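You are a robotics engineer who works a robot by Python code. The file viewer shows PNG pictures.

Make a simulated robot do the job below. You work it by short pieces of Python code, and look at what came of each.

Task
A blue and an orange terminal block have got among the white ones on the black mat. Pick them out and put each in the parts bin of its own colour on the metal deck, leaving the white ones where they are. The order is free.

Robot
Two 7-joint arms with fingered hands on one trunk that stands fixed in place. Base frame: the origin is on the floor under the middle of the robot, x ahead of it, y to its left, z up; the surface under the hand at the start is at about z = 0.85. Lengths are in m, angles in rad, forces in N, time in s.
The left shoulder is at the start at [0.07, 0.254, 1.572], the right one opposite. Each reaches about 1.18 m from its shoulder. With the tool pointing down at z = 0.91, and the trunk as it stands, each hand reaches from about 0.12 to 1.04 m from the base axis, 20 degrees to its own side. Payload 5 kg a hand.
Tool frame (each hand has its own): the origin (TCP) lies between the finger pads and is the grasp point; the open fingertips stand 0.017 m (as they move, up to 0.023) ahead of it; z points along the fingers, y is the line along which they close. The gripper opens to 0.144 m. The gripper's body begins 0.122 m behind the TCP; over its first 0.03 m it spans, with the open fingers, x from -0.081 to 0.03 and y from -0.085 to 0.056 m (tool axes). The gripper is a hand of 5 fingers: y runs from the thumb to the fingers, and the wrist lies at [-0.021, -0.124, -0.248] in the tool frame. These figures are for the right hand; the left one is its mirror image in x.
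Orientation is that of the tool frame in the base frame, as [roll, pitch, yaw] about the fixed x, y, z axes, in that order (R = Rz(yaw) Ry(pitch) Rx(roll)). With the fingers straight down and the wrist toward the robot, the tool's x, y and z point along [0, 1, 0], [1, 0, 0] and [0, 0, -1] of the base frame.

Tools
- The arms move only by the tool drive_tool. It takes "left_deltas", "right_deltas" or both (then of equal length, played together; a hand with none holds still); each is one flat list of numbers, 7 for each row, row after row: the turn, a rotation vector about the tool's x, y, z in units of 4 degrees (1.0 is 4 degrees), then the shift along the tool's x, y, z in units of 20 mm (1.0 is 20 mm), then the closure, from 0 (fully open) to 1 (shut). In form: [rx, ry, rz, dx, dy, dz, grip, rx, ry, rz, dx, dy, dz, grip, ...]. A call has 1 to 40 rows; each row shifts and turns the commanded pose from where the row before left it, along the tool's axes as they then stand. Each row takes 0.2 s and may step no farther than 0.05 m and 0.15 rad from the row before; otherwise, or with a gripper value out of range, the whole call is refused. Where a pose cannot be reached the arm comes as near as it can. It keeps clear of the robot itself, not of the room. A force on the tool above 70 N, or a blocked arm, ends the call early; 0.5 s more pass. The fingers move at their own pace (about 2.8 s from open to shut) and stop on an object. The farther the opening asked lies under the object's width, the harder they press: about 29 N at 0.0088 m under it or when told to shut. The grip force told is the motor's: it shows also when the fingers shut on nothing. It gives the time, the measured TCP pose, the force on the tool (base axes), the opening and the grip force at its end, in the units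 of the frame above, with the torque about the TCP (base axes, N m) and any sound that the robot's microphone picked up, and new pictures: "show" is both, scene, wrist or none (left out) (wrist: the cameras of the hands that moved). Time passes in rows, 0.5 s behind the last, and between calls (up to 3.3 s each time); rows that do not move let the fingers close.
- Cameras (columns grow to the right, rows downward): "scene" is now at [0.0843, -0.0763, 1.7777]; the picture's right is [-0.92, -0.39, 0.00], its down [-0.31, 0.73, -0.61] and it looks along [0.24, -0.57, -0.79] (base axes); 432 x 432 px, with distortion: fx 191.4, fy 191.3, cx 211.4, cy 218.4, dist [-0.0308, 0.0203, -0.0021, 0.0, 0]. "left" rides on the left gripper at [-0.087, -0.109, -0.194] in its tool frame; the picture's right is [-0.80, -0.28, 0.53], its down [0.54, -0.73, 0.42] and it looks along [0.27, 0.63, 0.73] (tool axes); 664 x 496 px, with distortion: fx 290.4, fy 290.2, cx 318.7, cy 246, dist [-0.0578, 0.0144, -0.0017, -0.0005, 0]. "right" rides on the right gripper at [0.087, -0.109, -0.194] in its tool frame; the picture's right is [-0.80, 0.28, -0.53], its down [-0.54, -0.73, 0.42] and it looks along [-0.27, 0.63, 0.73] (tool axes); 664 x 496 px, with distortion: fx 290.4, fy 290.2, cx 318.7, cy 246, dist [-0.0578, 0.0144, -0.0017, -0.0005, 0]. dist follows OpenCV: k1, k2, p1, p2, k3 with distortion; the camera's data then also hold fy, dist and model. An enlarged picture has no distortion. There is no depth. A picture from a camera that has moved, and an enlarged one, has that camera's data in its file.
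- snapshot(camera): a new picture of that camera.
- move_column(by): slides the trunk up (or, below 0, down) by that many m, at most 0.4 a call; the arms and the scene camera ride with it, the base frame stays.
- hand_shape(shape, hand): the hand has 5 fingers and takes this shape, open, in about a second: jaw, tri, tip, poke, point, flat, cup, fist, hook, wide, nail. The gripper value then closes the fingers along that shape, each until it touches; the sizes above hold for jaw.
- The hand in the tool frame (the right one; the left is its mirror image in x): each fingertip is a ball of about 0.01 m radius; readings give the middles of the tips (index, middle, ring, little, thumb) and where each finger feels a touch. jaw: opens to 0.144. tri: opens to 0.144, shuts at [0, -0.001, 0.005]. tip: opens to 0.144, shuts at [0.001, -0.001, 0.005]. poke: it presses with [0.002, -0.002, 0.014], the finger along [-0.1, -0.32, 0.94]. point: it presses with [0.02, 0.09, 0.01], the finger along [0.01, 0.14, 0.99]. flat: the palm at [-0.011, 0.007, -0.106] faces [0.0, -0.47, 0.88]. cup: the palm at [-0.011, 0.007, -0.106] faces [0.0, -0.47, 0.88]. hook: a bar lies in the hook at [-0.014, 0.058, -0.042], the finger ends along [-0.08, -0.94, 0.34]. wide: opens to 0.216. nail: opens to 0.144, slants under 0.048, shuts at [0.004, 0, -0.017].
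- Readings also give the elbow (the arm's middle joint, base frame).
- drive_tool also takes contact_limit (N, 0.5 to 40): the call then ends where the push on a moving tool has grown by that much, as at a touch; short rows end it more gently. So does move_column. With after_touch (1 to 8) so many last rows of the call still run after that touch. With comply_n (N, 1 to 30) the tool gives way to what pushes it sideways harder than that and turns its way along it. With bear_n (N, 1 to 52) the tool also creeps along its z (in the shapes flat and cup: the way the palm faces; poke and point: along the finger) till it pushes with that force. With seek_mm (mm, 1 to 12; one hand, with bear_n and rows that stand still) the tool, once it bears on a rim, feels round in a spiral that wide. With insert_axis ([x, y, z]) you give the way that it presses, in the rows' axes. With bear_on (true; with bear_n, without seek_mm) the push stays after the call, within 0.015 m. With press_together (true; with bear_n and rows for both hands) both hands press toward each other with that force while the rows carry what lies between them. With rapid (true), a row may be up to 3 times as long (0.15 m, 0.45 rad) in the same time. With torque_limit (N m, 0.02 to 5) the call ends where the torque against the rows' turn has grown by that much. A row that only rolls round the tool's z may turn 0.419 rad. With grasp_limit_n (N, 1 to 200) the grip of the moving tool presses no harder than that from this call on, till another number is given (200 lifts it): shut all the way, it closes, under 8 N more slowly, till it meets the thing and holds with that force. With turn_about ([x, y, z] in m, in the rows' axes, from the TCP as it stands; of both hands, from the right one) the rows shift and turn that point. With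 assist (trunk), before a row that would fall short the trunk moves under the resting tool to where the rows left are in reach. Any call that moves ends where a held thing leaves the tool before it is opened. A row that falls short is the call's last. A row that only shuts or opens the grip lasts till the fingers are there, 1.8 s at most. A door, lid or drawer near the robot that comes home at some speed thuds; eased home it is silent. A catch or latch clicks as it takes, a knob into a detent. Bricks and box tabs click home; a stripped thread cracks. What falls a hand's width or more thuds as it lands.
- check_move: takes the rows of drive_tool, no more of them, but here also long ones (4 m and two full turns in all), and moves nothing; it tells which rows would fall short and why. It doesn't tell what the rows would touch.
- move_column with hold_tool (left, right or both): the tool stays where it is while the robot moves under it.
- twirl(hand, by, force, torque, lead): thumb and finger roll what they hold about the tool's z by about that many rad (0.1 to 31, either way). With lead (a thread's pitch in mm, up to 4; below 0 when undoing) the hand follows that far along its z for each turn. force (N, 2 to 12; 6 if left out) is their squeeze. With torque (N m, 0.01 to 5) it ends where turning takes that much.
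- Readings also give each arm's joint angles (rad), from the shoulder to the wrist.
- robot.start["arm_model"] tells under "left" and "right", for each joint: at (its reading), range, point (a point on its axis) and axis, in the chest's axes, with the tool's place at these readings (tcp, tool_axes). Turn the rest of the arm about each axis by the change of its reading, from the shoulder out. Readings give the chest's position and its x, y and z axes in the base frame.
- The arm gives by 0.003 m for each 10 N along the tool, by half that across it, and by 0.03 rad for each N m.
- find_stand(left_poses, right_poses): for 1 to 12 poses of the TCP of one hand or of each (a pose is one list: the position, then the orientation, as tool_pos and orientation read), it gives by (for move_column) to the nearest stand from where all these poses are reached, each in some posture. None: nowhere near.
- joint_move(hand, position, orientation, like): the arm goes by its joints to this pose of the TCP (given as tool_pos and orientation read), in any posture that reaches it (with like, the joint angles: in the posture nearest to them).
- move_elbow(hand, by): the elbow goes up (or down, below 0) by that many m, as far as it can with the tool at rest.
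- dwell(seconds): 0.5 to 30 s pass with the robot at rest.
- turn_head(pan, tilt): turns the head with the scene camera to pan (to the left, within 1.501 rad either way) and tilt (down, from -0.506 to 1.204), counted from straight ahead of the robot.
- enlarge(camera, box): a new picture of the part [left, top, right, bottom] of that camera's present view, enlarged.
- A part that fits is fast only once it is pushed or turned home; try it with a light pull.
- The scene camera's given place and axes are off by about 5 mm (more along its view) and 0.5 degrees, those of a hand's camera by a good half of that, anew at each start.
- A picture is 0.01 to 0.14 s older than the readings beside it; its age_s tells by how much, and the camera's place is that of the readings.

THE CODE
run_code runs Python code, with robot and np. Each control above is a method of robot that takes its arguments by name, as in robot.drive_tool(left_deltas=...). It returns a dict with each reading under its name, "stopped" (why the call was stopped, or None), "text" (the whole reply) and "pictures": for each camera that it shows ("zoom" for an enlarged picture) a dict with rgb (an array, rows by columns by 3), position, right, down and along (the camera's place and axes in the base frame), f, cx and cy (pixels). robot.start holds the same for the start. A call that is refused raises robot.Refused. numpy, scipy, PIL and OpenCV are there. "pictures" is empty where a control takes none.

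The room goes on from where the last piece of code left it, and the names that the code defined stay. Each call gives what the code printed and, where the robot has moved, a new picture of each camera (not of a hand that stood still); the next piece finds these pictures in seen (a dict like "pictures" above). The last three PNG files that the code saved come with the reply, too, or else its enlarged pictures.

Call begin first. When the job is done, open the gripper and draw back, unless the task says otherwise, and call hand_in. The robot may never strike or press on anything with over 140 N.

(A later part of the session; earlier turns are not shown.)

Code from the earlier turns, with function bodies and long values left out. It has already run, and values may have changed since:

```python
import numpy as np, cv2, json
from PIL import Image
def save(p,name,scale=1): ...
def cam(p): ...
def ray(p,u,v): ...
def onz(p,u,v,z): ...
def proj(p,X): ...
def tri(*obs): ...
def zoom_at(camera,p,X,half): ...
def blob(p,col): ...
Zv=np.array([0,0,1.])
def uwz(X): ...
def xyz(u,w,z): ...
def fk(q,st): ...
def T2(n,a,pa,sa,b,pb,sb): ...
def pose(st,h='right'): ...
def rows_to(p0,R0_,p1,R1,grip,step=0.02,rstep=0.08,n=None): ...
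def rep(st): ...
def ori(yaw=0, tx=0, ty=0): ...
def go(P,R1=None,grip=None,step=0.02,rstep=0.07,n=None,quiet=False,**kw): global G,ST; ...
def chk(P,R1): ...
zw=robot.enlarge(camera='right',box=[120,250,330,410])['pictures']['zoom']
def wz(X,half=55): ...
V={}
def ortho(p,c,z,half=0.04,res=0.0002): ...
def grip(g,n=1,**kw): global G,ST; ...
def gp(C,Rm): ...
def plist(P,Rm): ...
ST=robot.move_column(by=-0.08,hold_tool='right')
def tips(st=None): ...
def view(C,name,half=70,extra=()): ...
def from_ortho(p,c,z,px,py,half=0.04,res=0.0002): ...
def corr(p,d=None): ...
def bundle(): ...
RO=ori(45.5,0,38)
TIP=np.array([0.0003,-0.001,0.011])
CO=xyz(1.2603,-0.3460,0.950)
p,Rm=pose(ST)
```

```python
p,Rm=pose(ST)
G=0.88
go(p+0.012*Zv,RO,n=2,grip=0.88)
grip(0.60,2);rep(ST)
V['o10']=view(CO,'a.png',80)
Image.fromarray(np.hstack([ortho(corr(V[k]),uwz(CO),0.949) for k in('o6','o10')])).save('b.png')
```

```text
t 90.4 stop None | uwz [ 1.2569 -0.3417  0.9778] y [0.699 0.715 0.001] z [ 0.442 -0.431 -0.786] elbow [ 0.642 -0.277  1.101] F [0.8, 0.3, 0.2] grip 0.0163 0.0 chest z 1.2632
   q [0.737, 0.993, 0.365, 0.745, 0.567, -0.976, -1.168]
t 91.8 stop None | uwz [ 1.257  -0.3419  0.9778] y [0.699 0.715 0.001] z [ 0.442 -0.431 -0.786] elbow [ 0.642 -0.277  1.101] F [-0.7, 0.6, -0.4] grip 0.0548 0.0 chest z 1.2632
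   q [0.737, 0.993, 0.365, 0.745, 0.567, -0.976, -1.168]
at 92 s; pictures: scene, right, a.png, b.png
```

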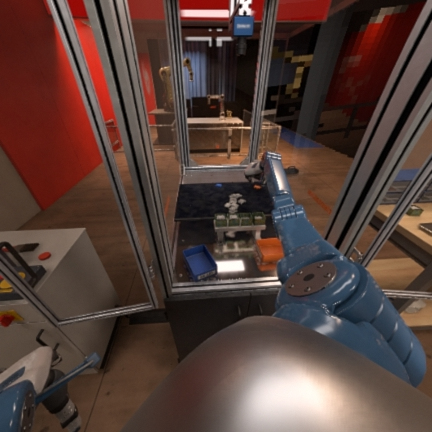

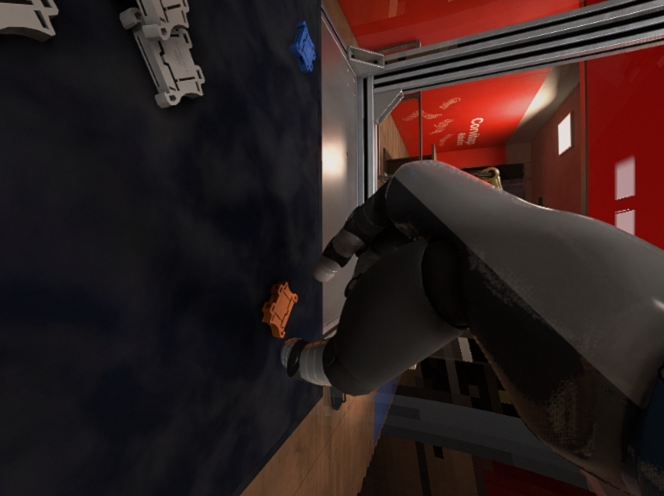

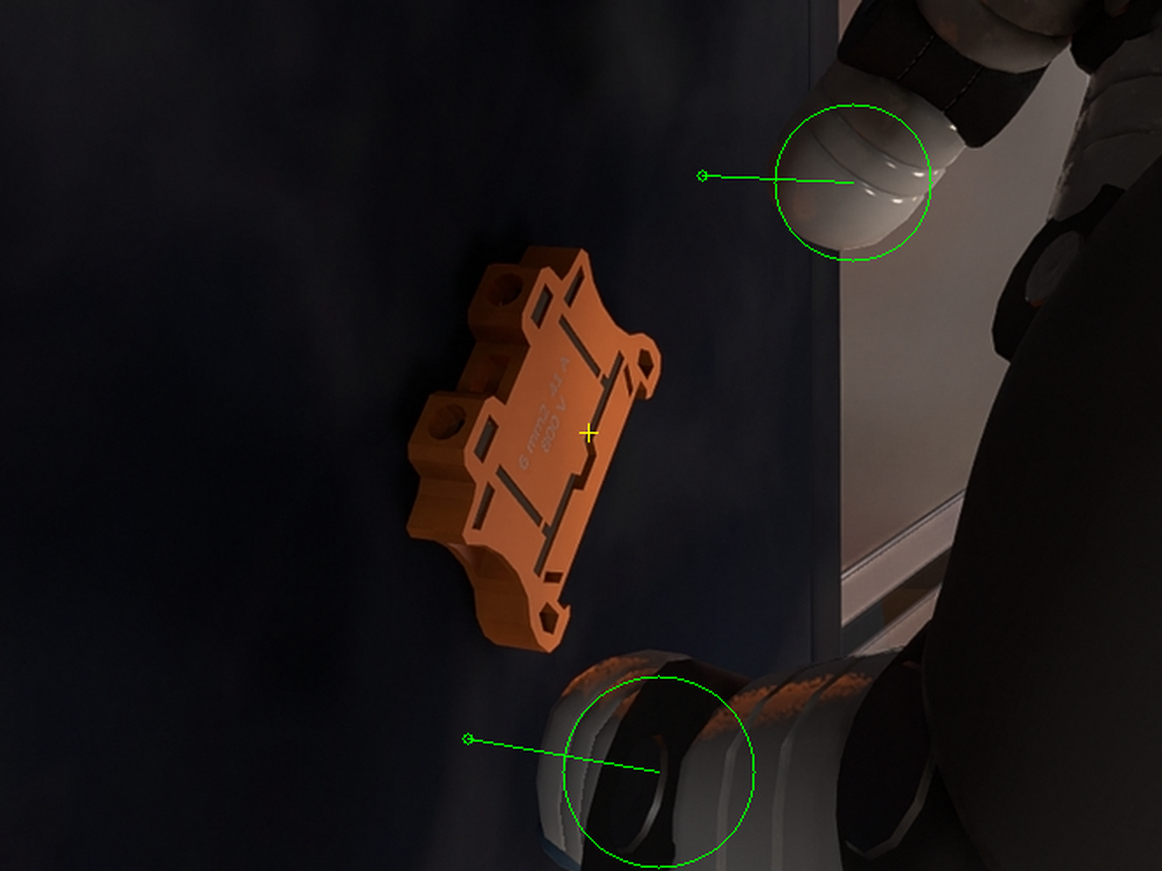

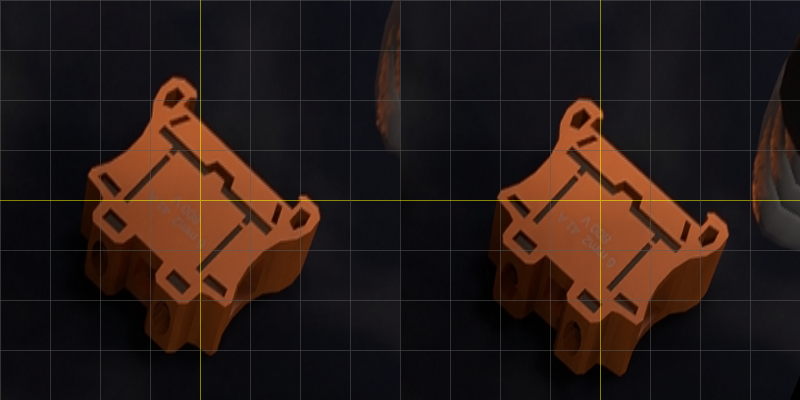

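```python
CO=xyz(1.2565,-0.3475,0.950);RO=ori(46.5,0,38)
go(gp(CO,RO)+0.004*Zv,RO,n=3,contact_limit=4)
go(gp(CO,RO)-0.004*Zv,RO,step=0.0008,contact_limit=2)
print(ST.get('right_touch'))
grip(0.805,4,grasp_limit_n=4);rep(ST);print(ST.get('right_touch'))
p,Rm=pose(ST);zc=p[2]
go(p+xyz(-0.03,0.005,-0.0003),RO,step=0.003,contact_limit=8)
print(ST.get('right_touch'))
pp,Rm=pose(ST);Cn=pp+Rm@TIP
V['o11']=view(Cn,'a.png',80)
```

```text
t 92.9 stop None | uwz [ 1.2516 -0.3427  0.9609] y [0.693 0.721 0.003] z [ 0.446 -0.426 -0.787] elbow [ 0.642 -0.283  1.093] F [-0.2, -0.4, 0.4] grip 0.0549 0.1 chest z 1.2632
   q [0.693, 0.984, 0.387, 0.757, 0.586, -0.963, -1.178]
t 95.3 stop stopped in row 8 (right hand): the force on the tool changed by as much as was asked; the commanded pose now lies on the row's line, as far along as the tool got | uwz [ 1.2518 -0.3425  0.9583] y [ 0.688  0.726 -0.001] z [ 0.446 -0.423 -0.789] elbow [ 0.642 -0.279  1.094] F [0.2, -1.1, 1.3] grip 0.0566 0.1 chest z 1.2632
   q [0.698, 0.984, 0.384, 0.745, 0.595, -0.96, -1.196]
[None, None, None, None, [0.0048, -0.0456, 0.0176]]
t 96.9 stop None | uwz [ 1.2518 -0.3426  0.9583] y [0.687 0.726 0.   ] z [ 0.447 -0.422 -0.789] elbow [ 0.642 -0.279  1.094] F [-0.2, 0.5, 1.1] grip 0.0344 2.8 chest z 1.2632
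   q [0.698, 0.984, 0.386, 0.745, 0.595, -0.958, -1.196]
[[0.0042, 0.0171, 0.0085], None, None, None, [0.0032, -0.0208, 0.0102]]
t 99.6 stop None | uwz [ 1.2203 -0.3355  0.9583] y [ 0.686  0.727 -0.007] z [ 0.442 -0.424 -0.791] elbow [ 0.616 -0.299  1.06 ] F [1.6, -1.0, 3.2] grip 0.026 2.5 chest z 1.2644
   q [0.525, 0.967, 0.475, 0.939, 0.6, -1.035, -1.107]
[[0.0043, 0.0187, 0.0112], None, None, None, [0.0043, -0.0178, 0.0114]]
at 100 s; pictures: scene, right, a.png
```

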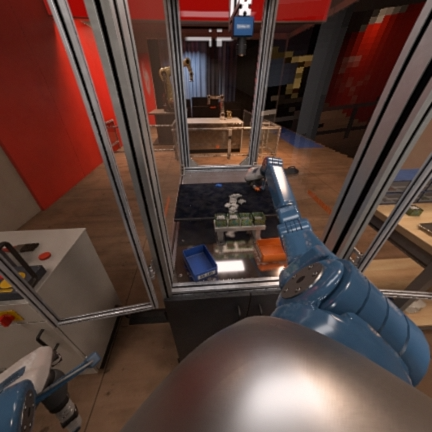

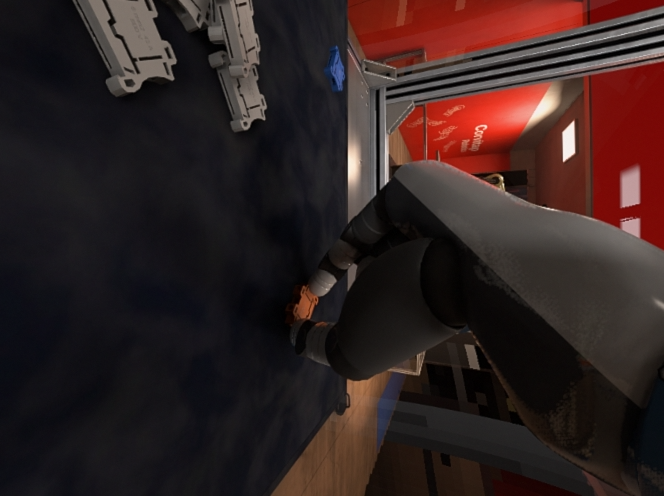

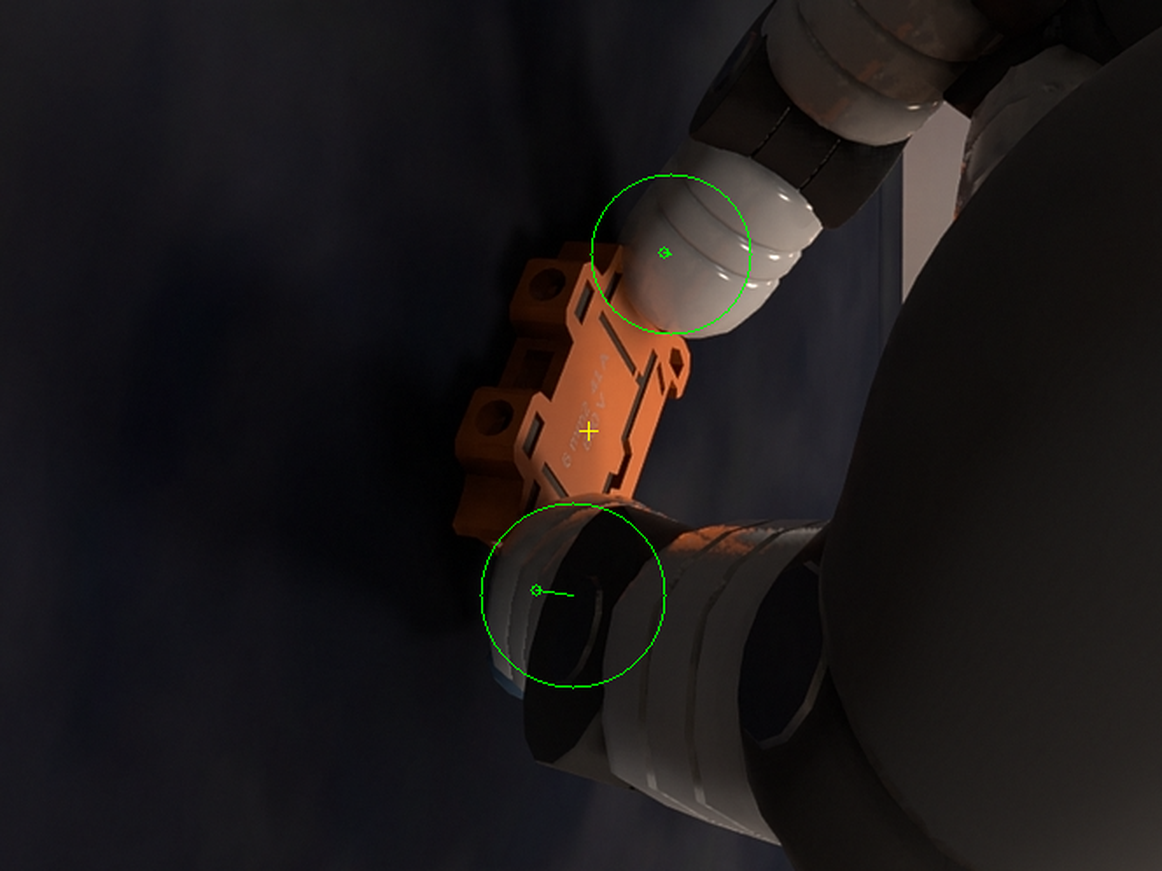

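```python
R2=ori(56,0,38)
go(gp(xyz(1.187,-0.328,0.9496),R2),R2,step=0.003,contact_limit=8)
print(ST.get('right_touch'))
pp,Rm=pose(ST);CO=pp+Rm@TIP
grip(0.60,2)
go(pp+0.03*Zv,R2,step=0.008)
V['o12']=view(CO,'a.png',80)
Image.fromarray(ortho(corr(V['o12']),uwz(CO),0.949)).save('b.png');print(uwz(CO))
```

```text
t 102.8 stop None | uwz [ 1.1836 -0.3265  0.9585] y [0.561 0.828 0.   ] z [ 0.515 -0.349 -0.783] elbow [ 0.586 -0.326  1.031] F [1.2, -0.4, 2.4] grip 0.0282 0.4 chest z 1.2643
   q [0.339, 0.944, 0.616, 1.114, 0.75, -1.114, -1.234]
[[0.003, 0.0182, 0.0097], None, None, None, [0.0043, -0.0184, 0.0102]]
t 105.8 stop None | uwz [ 1.1835 -0.3285  0.9891] y [0.554 0.832 0.004] z [ 0.512 -0.337 -0.79 ] elbow [ 0.592 -0.33   1.046] F [0.5, 0.3, 0.9] grip 0.0567 0.1 chest z 1.2643
   q [0.37, 0.979, 0.602, 1.108, 0.771, -1.155, -1.23]
[ 1.1885 -0.331   0.9497]
at 106 s; pictures: scene, right, a.png, b.png
```

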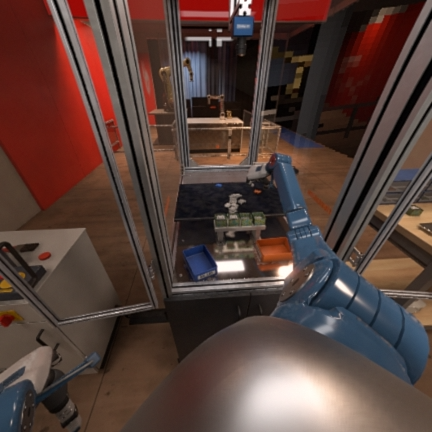

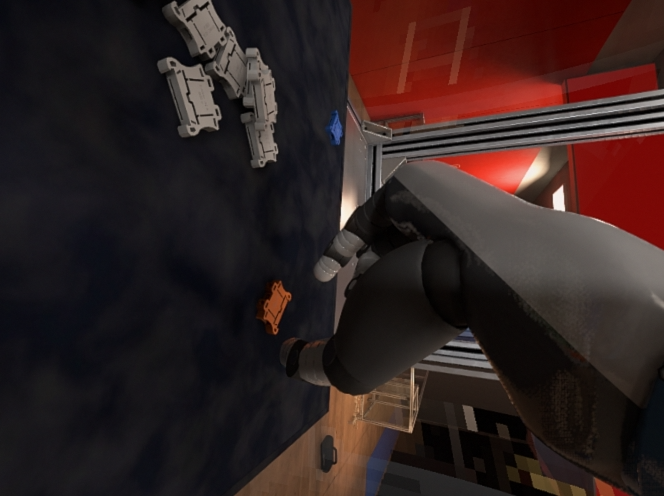

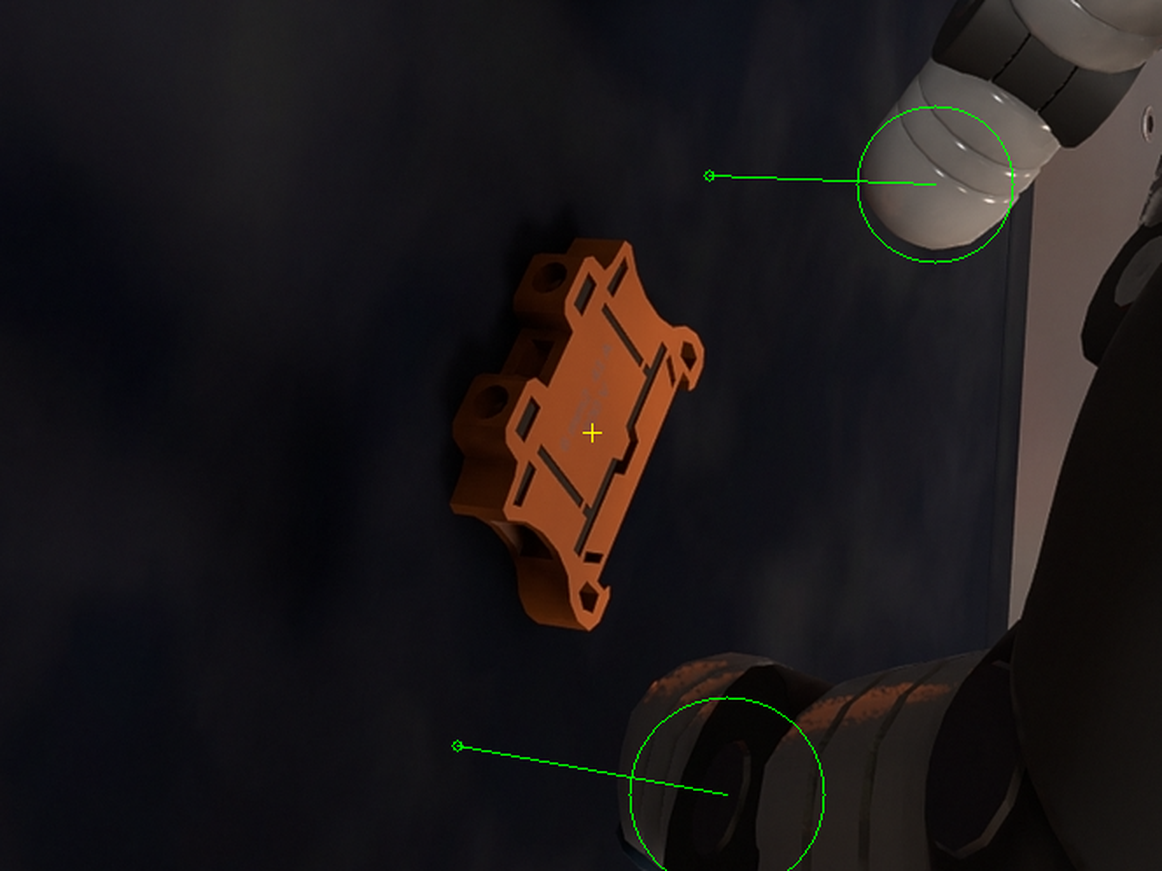

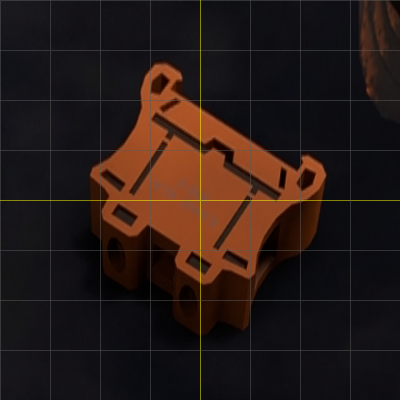

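```python
CO=xyz(1.191,-0.3305,0.95)
pp,Rm=pose(ST)
go(pp+xyz(0.03,0.01,0.07),R2)
RB=ori(65,0,45);CB=xyz(1.3038,-0.0958,0.950)
print(chk(gp(CB,RB)+0.08*Zv,RB))
go(gp(CB,RB)+0.08*Zv,RB)
print(chk(gp(CB,RB),RB))
V['b5']=wz(CB,50)
go(gp(CB,RB)+0.025*Zv,RB,step=0.01,contact_limit=5)
V['b6']=view(CB,'a.png',80)
Image.fromarray(np.hstack([ortho(corr(V[k]),uwz(CB),0.949) for k in('b3','b5','b6')])).save('b.png')
W0=ortho(corr(zw),(1.10,-0.15),0.949,half=0.15,res=0.0004);Image.fromarray(W0).save('c.png')
```

```text
t 107.1 stop None | uwz [ 1.2154 -0.319   1.058 ] y [ 0.562  0.827 -0.001] z [ 0.506 -0.345 -0.791] elbow [ 0.628 -0.318  1.104] F [-0.4, -0.6, 0.3] grip 0.0567 0.1 chest z 1.2643
   q [0.614, 1.061, 0.41, 0.979, 0.763, -1.187, -1.216]
every row is in reach
right fingertips at the last pose, as now bent (base frame): [[0.891, -0.972, 1.034], [0.835, -0.946, 1.094], [0.833, -0.955, 1.119], [0.834, -0.96, 1.137], [0.817, -0.998, 1.035]]
t 110.2 stop None | uwz [ 1.297  -0.0902  1.0403] y [ 0.426  0.905 -0.003] z [ 0.64  -0.303 -0.706] elbow [ 0.674 -0.177  1.125] F [-0.4, 1.1, 0.6] grip 0.0567 0.1 chest z 1.2628
   q [1.007, 0.838, 0.063, 0.745, 0.616, -0.956, -1.316]
every row is in reach
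right fingertips at the last pose, as now bent (base frame): [[0.891, -0.973, 0.952], [0.834, -0.947, 1.012], [0.832, -0.956, 1.037], [0.833, -0.961, 1.054], [0.816, -0.999, 0.953]]
t 113.0 stop None | uwz [ 1.2978 -0.0916  0.9807] y [ 0.418  0.908 -0.001] z [ 0.642 -0.297 -0.707] elbow [ 0.665 -0.176  1.103] F [-0.1, -0.4, 0.4] grip 0.0567 0.1 chest z 1.2628
   q [0.941, 0.822, 0.087, 0.707, 0.66, -0.874, -1.363]
at 113 s; pictures: scene, right, a.png, b.png, c.png
```

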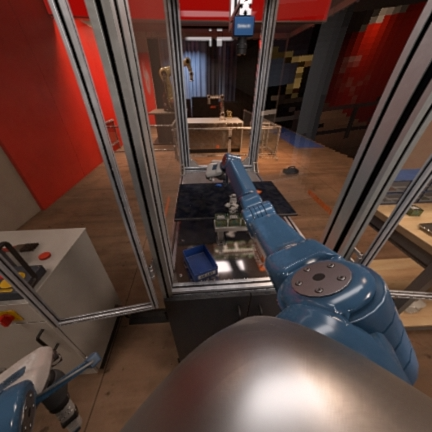

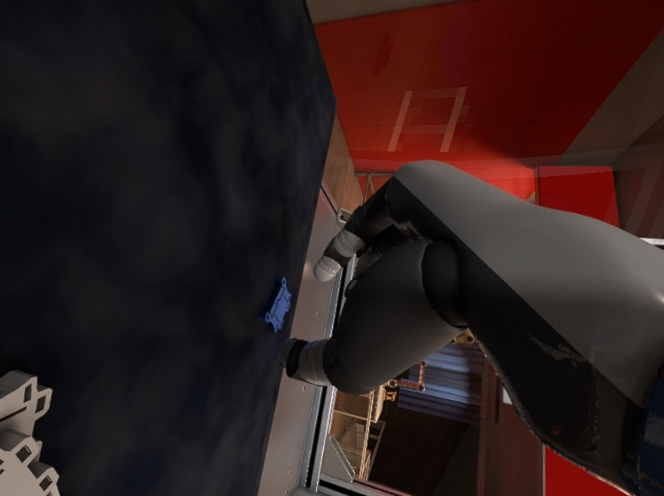

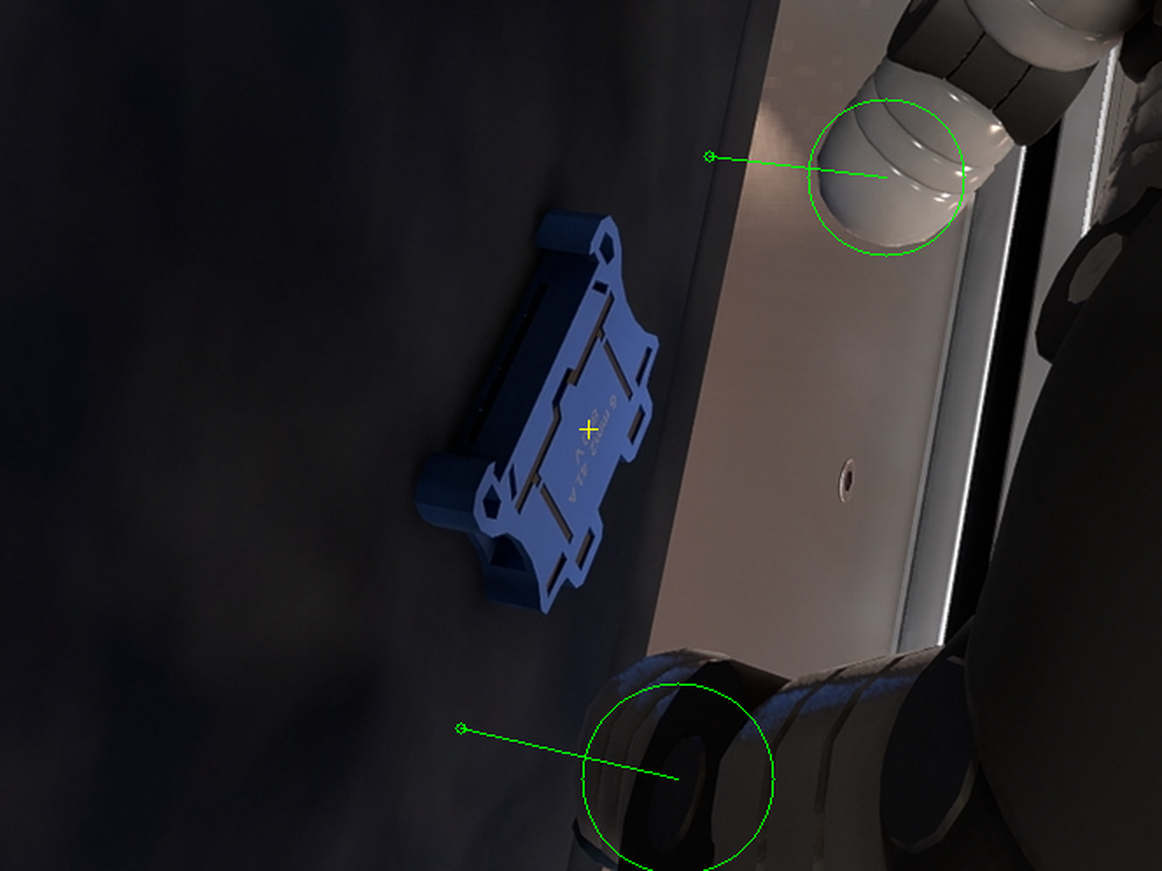

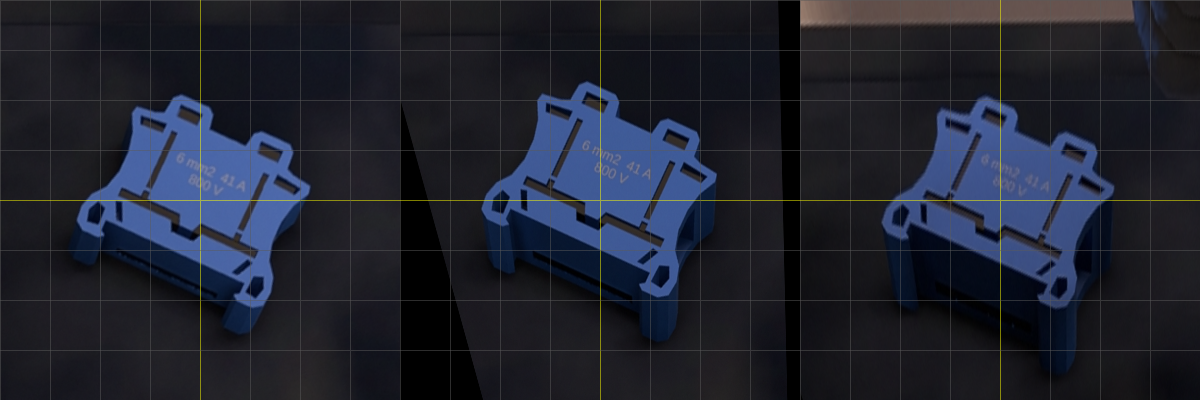

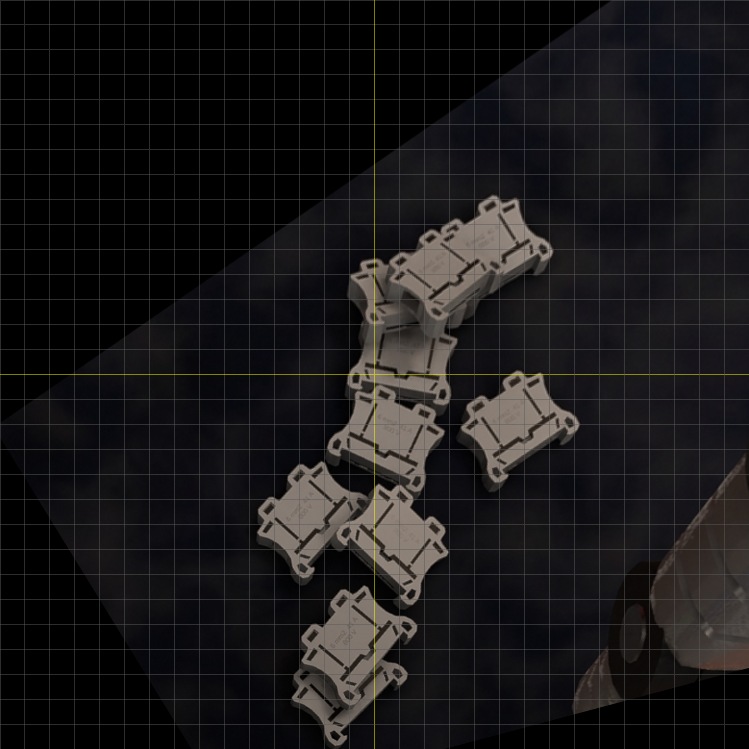

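```python
CB=xyz(1.3040,-0.0962,0.950)
go(gp(CB,RB)+0.006*Zv,RB,n=4,contact_limit=4)
go(gp(CB,RB)-0.004*Zv,RB,step=0.0008,contact_limit=2)
print(ST.get('right_touch'))
grip(0.805,4,grasp_limit_n=4);rep(ST);print(ST.get('right_touch'))
V['b7']=view(CB,'a.png',80)
p,Rm=pose(ST);zc=p[2]
t=ST.get('right_touch')
if t and t[0] and t[4] and ST['right_grip_width']>0.024:
    go(p+xyz(-0.04,0.02,-0.0003),RB,step=0.003,contact_limit=8)
    print(ST.get('right_touch'))
    pp,Rm=pose(ST);Cn=pp+Rm@TIP
    V['b8']=view(Cn,'b.png',80)
```

```text
t 114.3 stop None | uwz [ 1.2967 -0.0919  0.9643] y [ 0.425  0.905 -0.003] z [ 0.638 -0.301 -0.709] elbow [ 0.667 -0.176  1.102] F [-0.1, 0.6, -0.3] grip 0.0567 0.0 chest z 1.2628
   q [0.93, 0.815, 0.089, 0.684, 0.661, -0.846, -1.368]
t 117.3 stop stopped in row 12 (right hand): the force on the tool changed by as much as was asked; the commanded pose now lies on the row's line, as far along as the tool got | uwz [ 1.2978 -0.0925  0.9579] y [0.425 0.905 0.007] z [ 0.645 -0.297 -0.705] elbow [ 0.667 -0.178  1.094] F [-0.1, 0.2, -0.2] grip 0.0583 0.1 chest z 1.2628
   q [0.916, 0.813, 0.098, 0.686, 0.672, -0.831, -1.374]
[None, None, None, None, [0.0051, -0.0457, 0.0167]]
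t 119.0 stop None | uwz [ 1.298  -0.0923  0.9579] y [0.425 0.905 0.009] z [ 0.645 -0.296 -0.704] elbow [ 0.667 -0.178  1.094] F [0.3, 0.1, 1.0] grip 0.0306 3.2 chest z 1.2628
   q [0.918, 0.812, 0.098, 0.682, 0.674, -0.829, -1.375]
[[0.0029, 0.0171, 0.0095], None, None, None, [0.0046, -0.0181, 0.0081]]
t 122.5 stop None | uwz [ 1.2575 -0.0723  0.9591] y [ 0.416  0.909 -0.003] z [ 0.642 -0.296 -0.707] elbow [ 0.64  -0.201  1.052] F [0.7, 0.0, 4.0] grip 0.0249 0.5 chest z 1.2633
   q [0.742, 0.812, 0.131, 0.949, 0.635, -0.922, -1.208]
[[0.0051, 0.0168, 0.0091], None, None, None, [0.0048, -0.0185, 0.0095]]
at 123 s; pictures: scene, right, a.png, b.png
```

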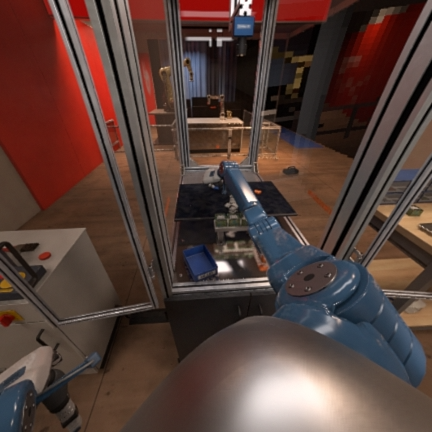

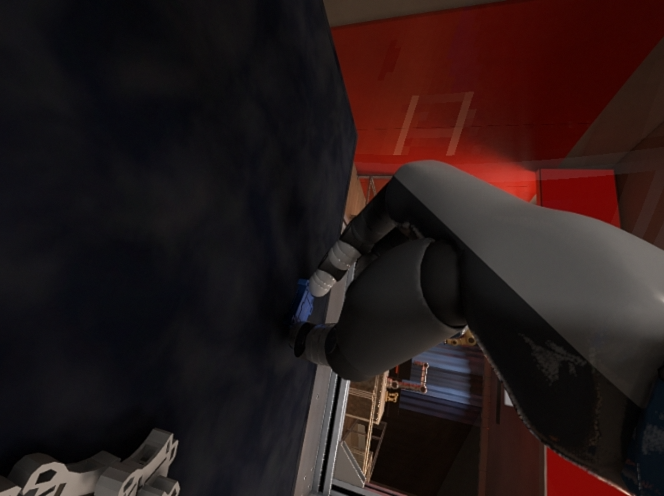

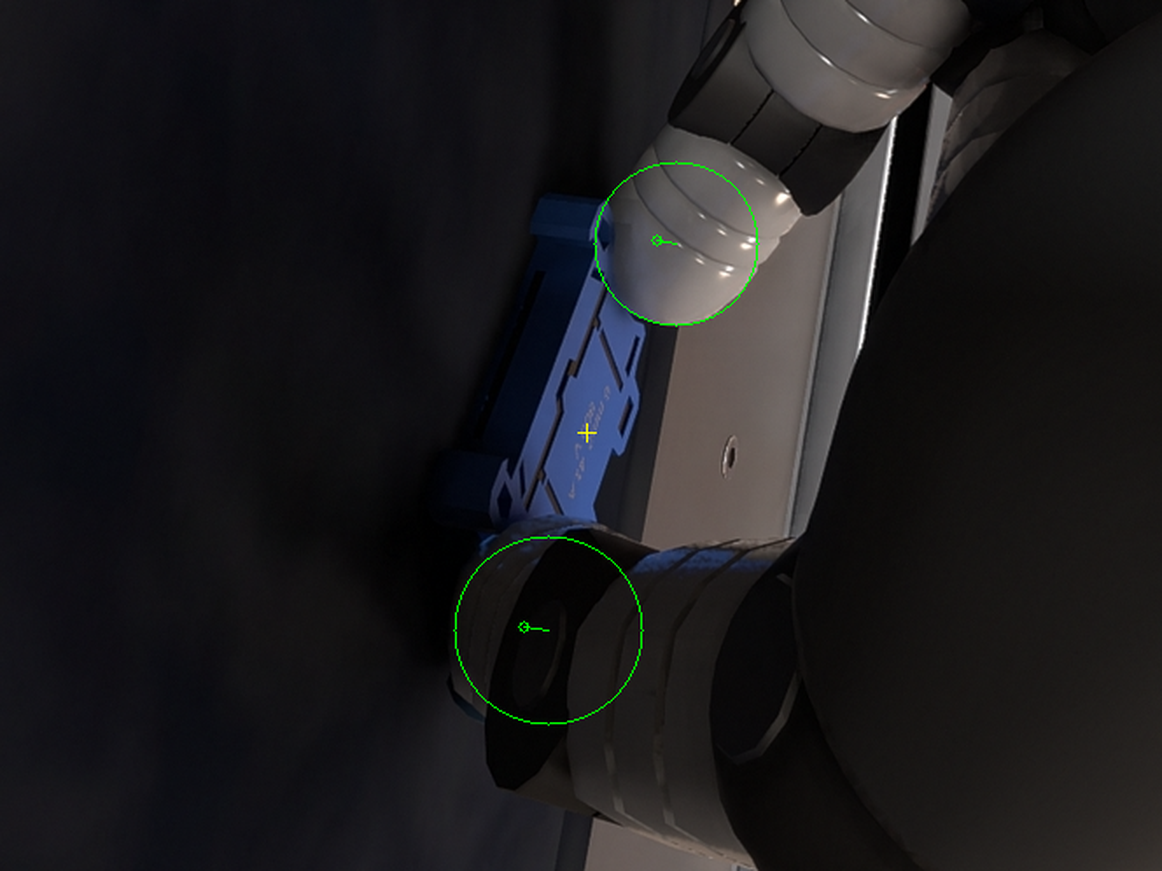

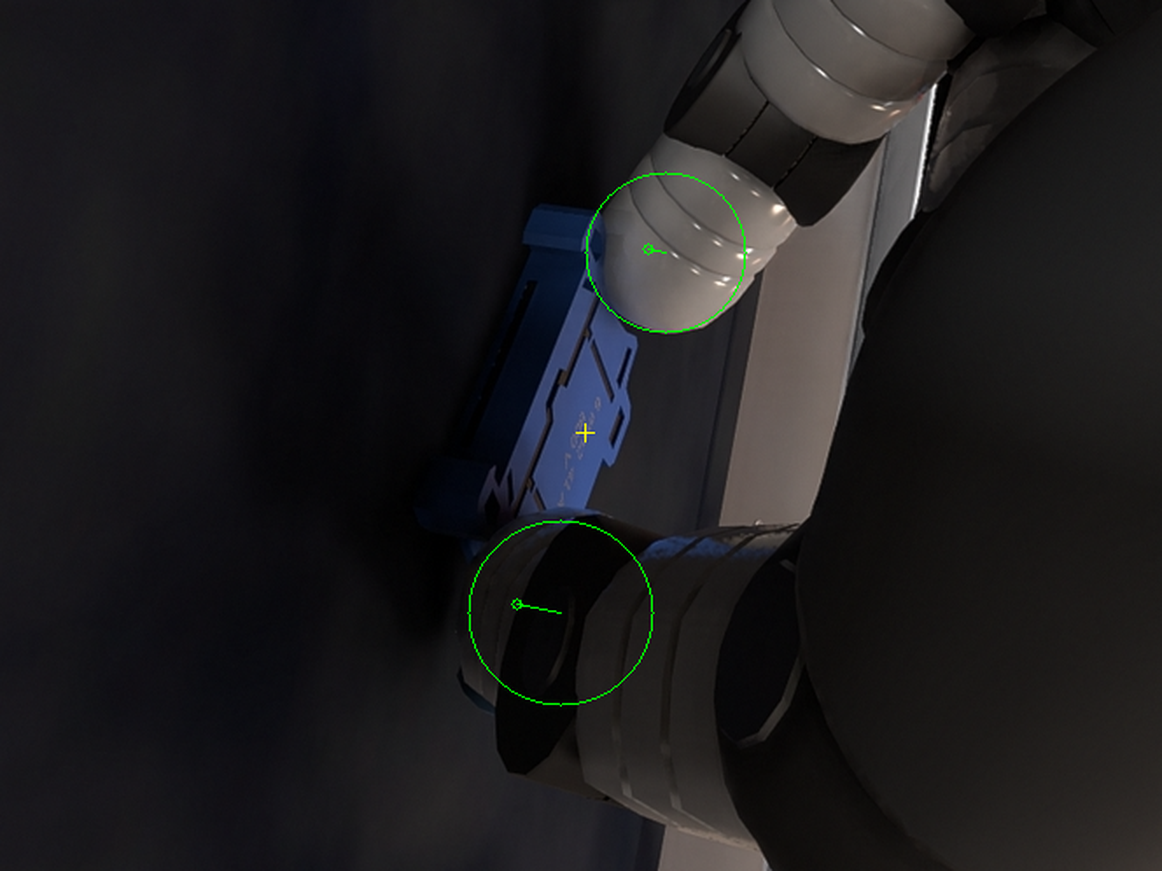

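```python
R2=ori(65,0,38)
go(gp(xyz(1.232,-0.055,0.9500),R2),R2,step=0.003,rstep=0.012,contact_limit=8)
print(ST.get('right_touch'))
R2=ori(65,0,32)
go(gp(xyz(1.203,-0.038,0.9497),R2),R2,step=0.003,rstep=0.012,contact_limit=8)
print(ST.get('right_touch'))
pp,Rm=pose(ST);CB=pp+Rm@TIP
grip(0.60,2)
go(pp+0.03*Zv,R2,step=0.008)
V['b9']=view(CB,'a.png',80)
Image.fromarray(ortho(corr(V['b9']),uwz(CB),0.949)).save('b.png');print(uwz(CB))
```

```text
t 125.5 stop None | uwz [ 1.2272 -0.0499  0.9591] y [ 0.422  0.907 -0.002] z [ 0.555 -0.26  -0.79 ] elbow [ 0.64  -0.197  1.05 ] F [0.5, -0.6, 3.0] grip 0.0251 0.2 chest z 1.2633
   q [0.74, 0.805, 0.138, 1.007, 0.646, -1.051, -1.112]
[[0.0036, 0.0164, 0.0092], None, None, None, [0.0026, -0.0208, 0.0098]]
t 128.1 stop None | uwz [ 1.1993 -0.0359  0.9582] y [0.423 0.906 0.001] z [ 0.489 -0.227 -0.842] elbow [ 0.635 -0.201  1.045] F [0.1, -1.9, 5.7] grip 0.0251 0.3 chest z 1.2633
   q [0.721, 0.801, 0.154, 1.066, 0.674, -1.152, -1.045]
[[0.0037, 0.0217, 0.0148], None, None, None, [0.0015, -0.0201, 0.0105]]
t 131.9 stop None | uwz [ 1.1995 -0.0371  0.9867] y [0.43  0.903 0.005] z [ 0.478 -0.223 -0.849] elbow [ 0.645 -0.202  1.058] F [0.2, -1.0, -1.1] grip 0.058 0.1 chest z 1.2633
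   q [0.763, 0.817, 0.141, 1.068, 0.675, -1.196, -1.031]
[ 1.204  -0.0392  0.9488]
at 132 s; pictures: scene, right, a.png, b.png
```

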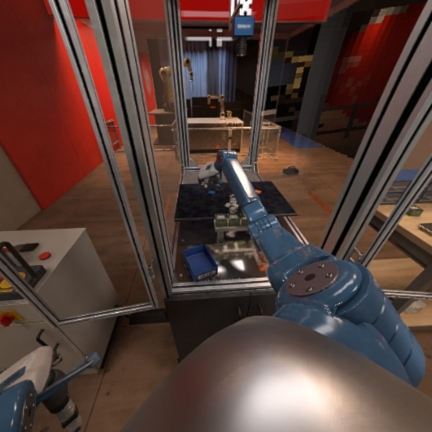

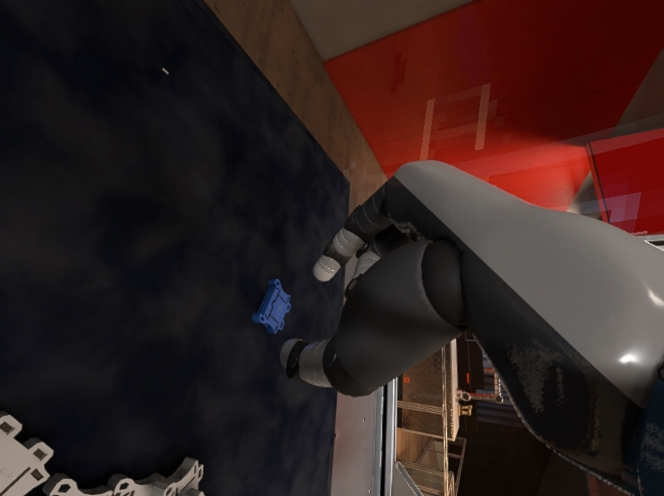

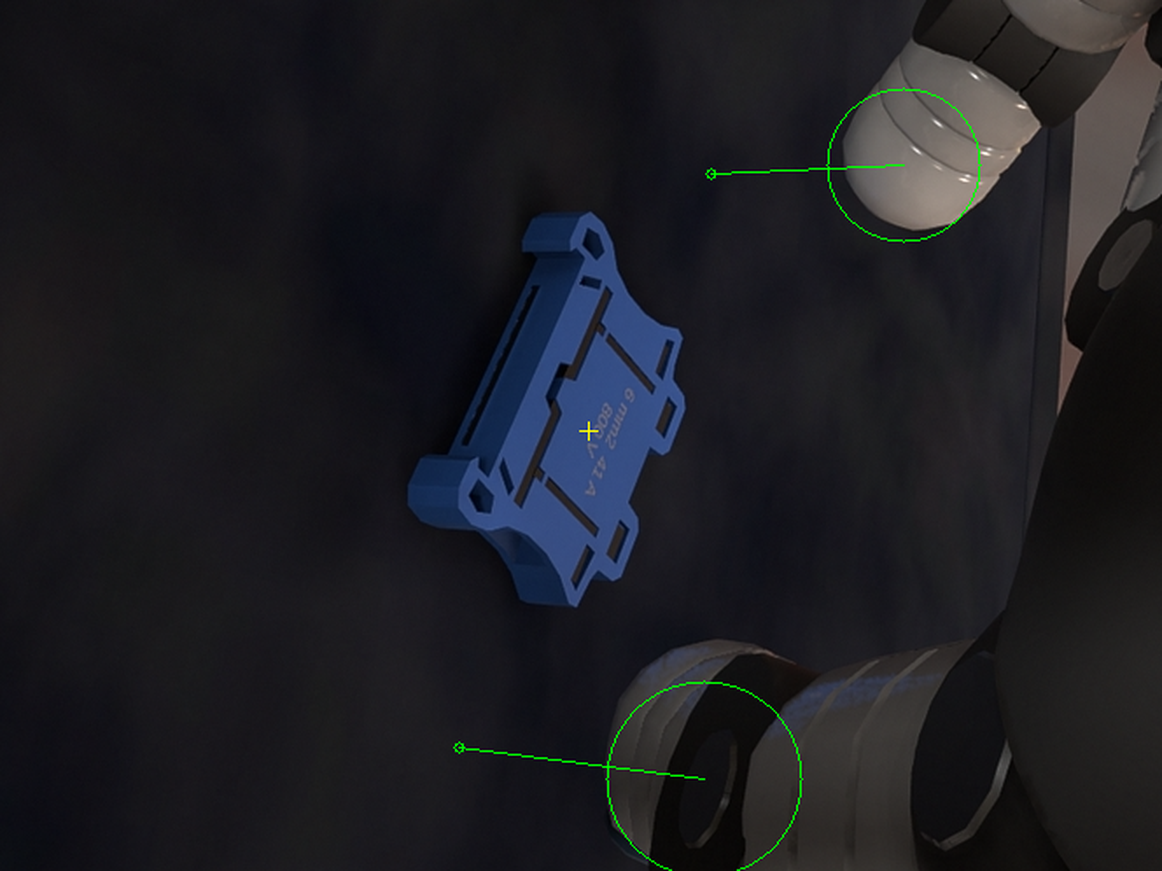

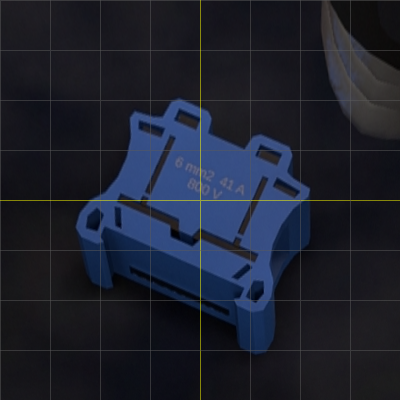

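```python
CB=xyz(1.2035,-0.039,0.949)
pp,Rm=pose(ST)
go(pp+xyz(0,0,0.05),R2)
RN=ori(-24.5,0,0)
print(chk(CB+0.07*Zv,RN))
go(CB+0.07*Zv,RN)
ST=robot.hand_shape(shape='nail',hand='right');G=0
grip(0.69,3,grasp_limit_n=200);print(ST['right_grip_width'],ST['right_fingertips'])
V['b10']=wz(CB,50)
ft=np.array(ST['right_fingertips']);mid=(ft[0]+ft[4])/2;print(mid)
go(CB-RN@np.array([mid[0],mid[1],0])+0.015*Zv,RN,step=0.01,contact_limit=5)
V['b11']=view(CB,'a.png',70)
Image.fromarray(np.hstack([ortho(corr(V[k]),uwz(CB),0.949) for k in('b9','b10','b11')])).save('b.png')
print(uwz(tips()[[0,4]]))
```

```text
t 133.0 stop None | uwz [ 1.1995 -0.0365  1.0377] y [ 0.422  0.906 -0.001] z [ 0.478 -0.224 -0.849] elbow [ 0.659 -0.197  1.083] F [-1.0, -1.4, 0.2] grip 0.058 0.0 chest z 1.2633
   q [0.845, 0.838, 0.108, 1.066, 0.672, -1.269, -1.025]
every row is in reach
right fingertips at the last pose, as now bent (base frame): [[0.838, -0.916, 1.012], [0.811, -0.878, 1.085], [0.788, -0.882, 1.097], [0.772, -0.886, 1.106], [0.81, -0.841, 1.014]]
t 138.2 stop None | uwz [ 1.2046 -0.0391  1.017 ] y [ 0.91  -0.415 -0.002] z [-0.001  0.002 -1.   ] elbow [ 0.674 -0.086  1.126] F [-0.2, -0.6, 0.5] grip 0.058 0.0 chest z 1.263
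   q [1.098, 0.646, 0.141, 0.808, -0.204, -1.456, 0.578]
0.0426 [[0.002, 0.032, -0.0158], [-0.0125, -0.0047, -0.0672], [-0.035, -0.0106, -0.079], [-0.0525, -0.0119, -0.0881], [0.0024, -0.0335, -0.0185]]
[ 0.0022 -0.0008 -0.0171]
t 144.8 stop None | uwz [ 1.2026 -0.0418  0.963 ] y [ 0.91  -0.415  0.001] z [ 0.001 -0.    -1.   ] elbow [ 0.663 -0.094  1.099] F [-0.3, 1.0, 0.1] grip 0.0426 0.0 chest z 1.263
   q [1.019, 0.639, 0.164, 0.808, -0.192, -1.396, 0.606]
[[ 1.2325 -0.0533  0.9788]
 [ 1.1731 -0.0257  0.9815]]
at 145 s; pictures: scene, right, a.png, b.png
```

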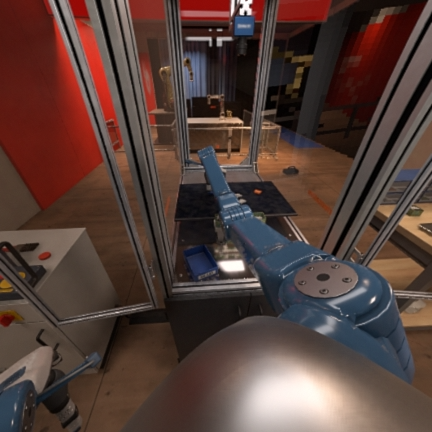

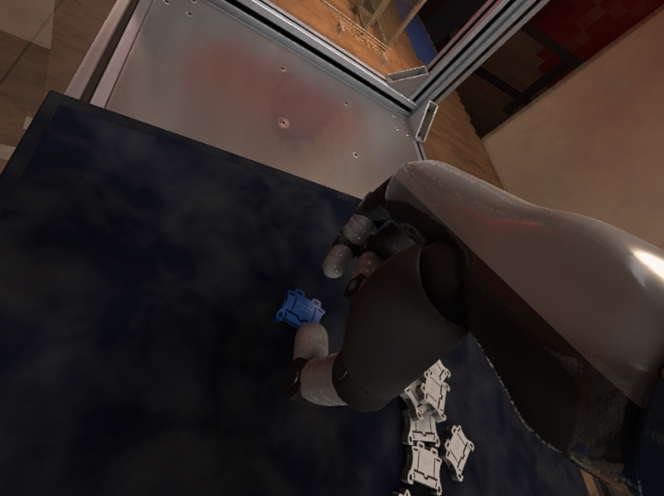

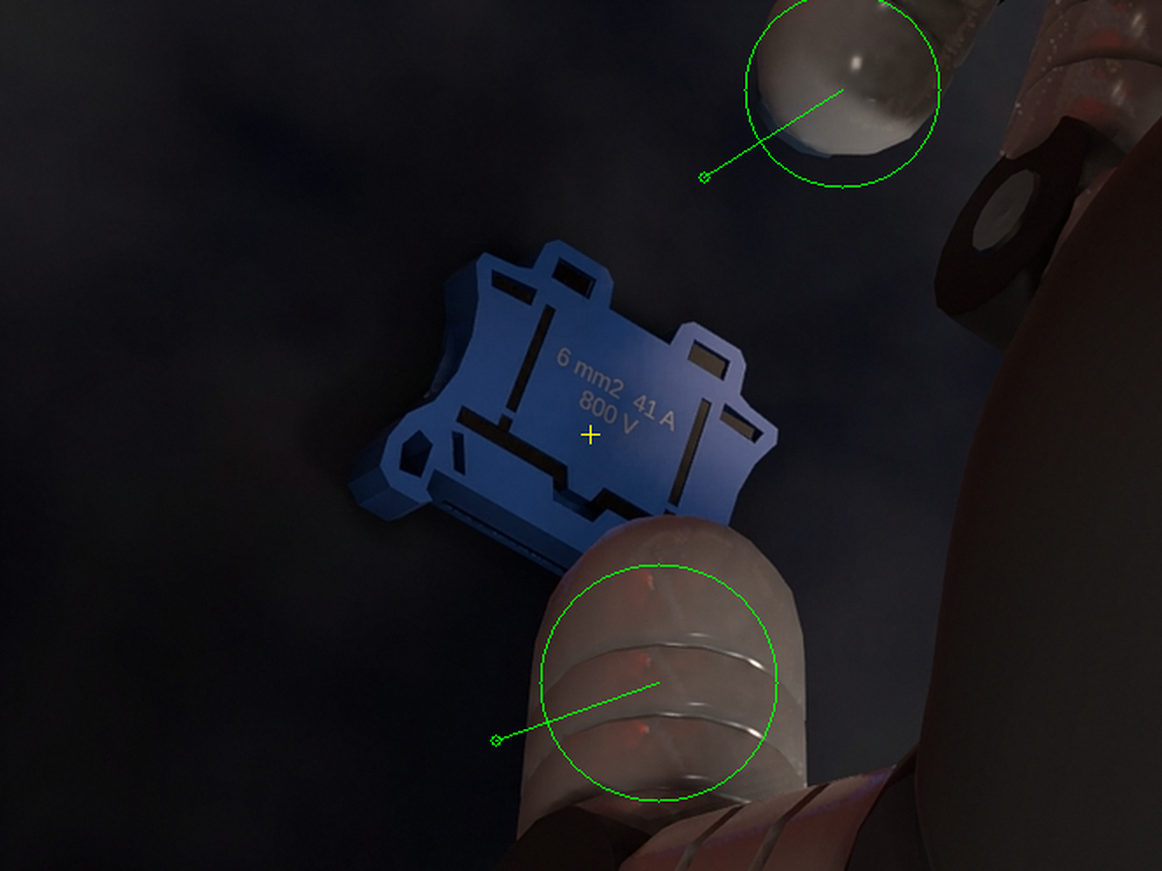

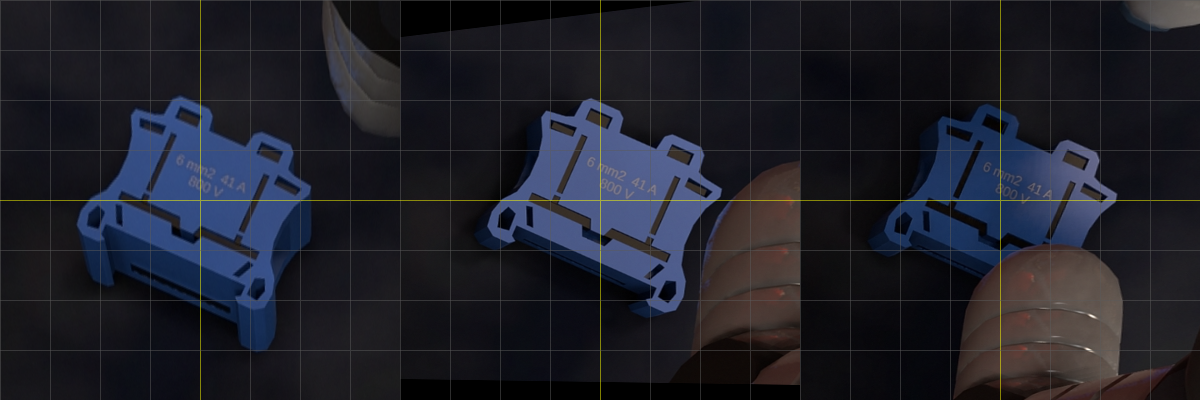

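```python
CB=xyz(1.2048,-0.0412,0.949)
off=RN@np.array([mid[0],mid[1],0])
Pg=CB-off
go(np.array([Pg[0],Pg[1],0.950]),RN,step=0.005,contact_limit=3)
go(np.array([Pg[0],Pg[1],0.928]),RN,step=0.001,contact_limit=3)
print(ST.get('right_touch'),ST['right_fingertips'])
V['b12']=view(CB,'a.png',70)
```

```text
t 145.8 stop None | uwz [ 1.2043 -0.0424  0.9501] y [ 0.91  -0.415 -0.002] z [-0.001  0.001 -1.   ] elbow [ 0.664 -0.092  1.095] F [-0.7, 0.1, -0.1] grip 0.0426 0.2 chest z 1.263
   q [1.011, 0.637, 0.166, 0.791, -0.192, -1.374, 0.611]
t 149.9 stop stopped in row 18 (right hand): the force on the tool changed by as much as was asked; the commanded pose now lies on the row's line, as far along as the tool got | uwz [ 1.2072 -0.0429  0.9367] y [ 0.91  -0.415  0.002] z [ 0.002  0.    -1.   ] elbow [ 0.662 -0.096  1.091] F [-0.7, 0.3, 1.0] grip 0.0435 0.1 chest z 1.263
   q [0.997, 0.635, 0.169, 0.778, -0.192, -1.349, 0.621]
[[0.007, 0.0267, -0.0051], None, None, None, None] [[0.002, 0.032, -0.0158], [-0.0125, -0.0047, -0.0672], [-0.035, -0.0106, -0.079], [-0.0525, -0.0119, -0.0881], [0.0024, -0.0335, -0.0185]]
at 150 s; pictures: scene, right, a.png
```

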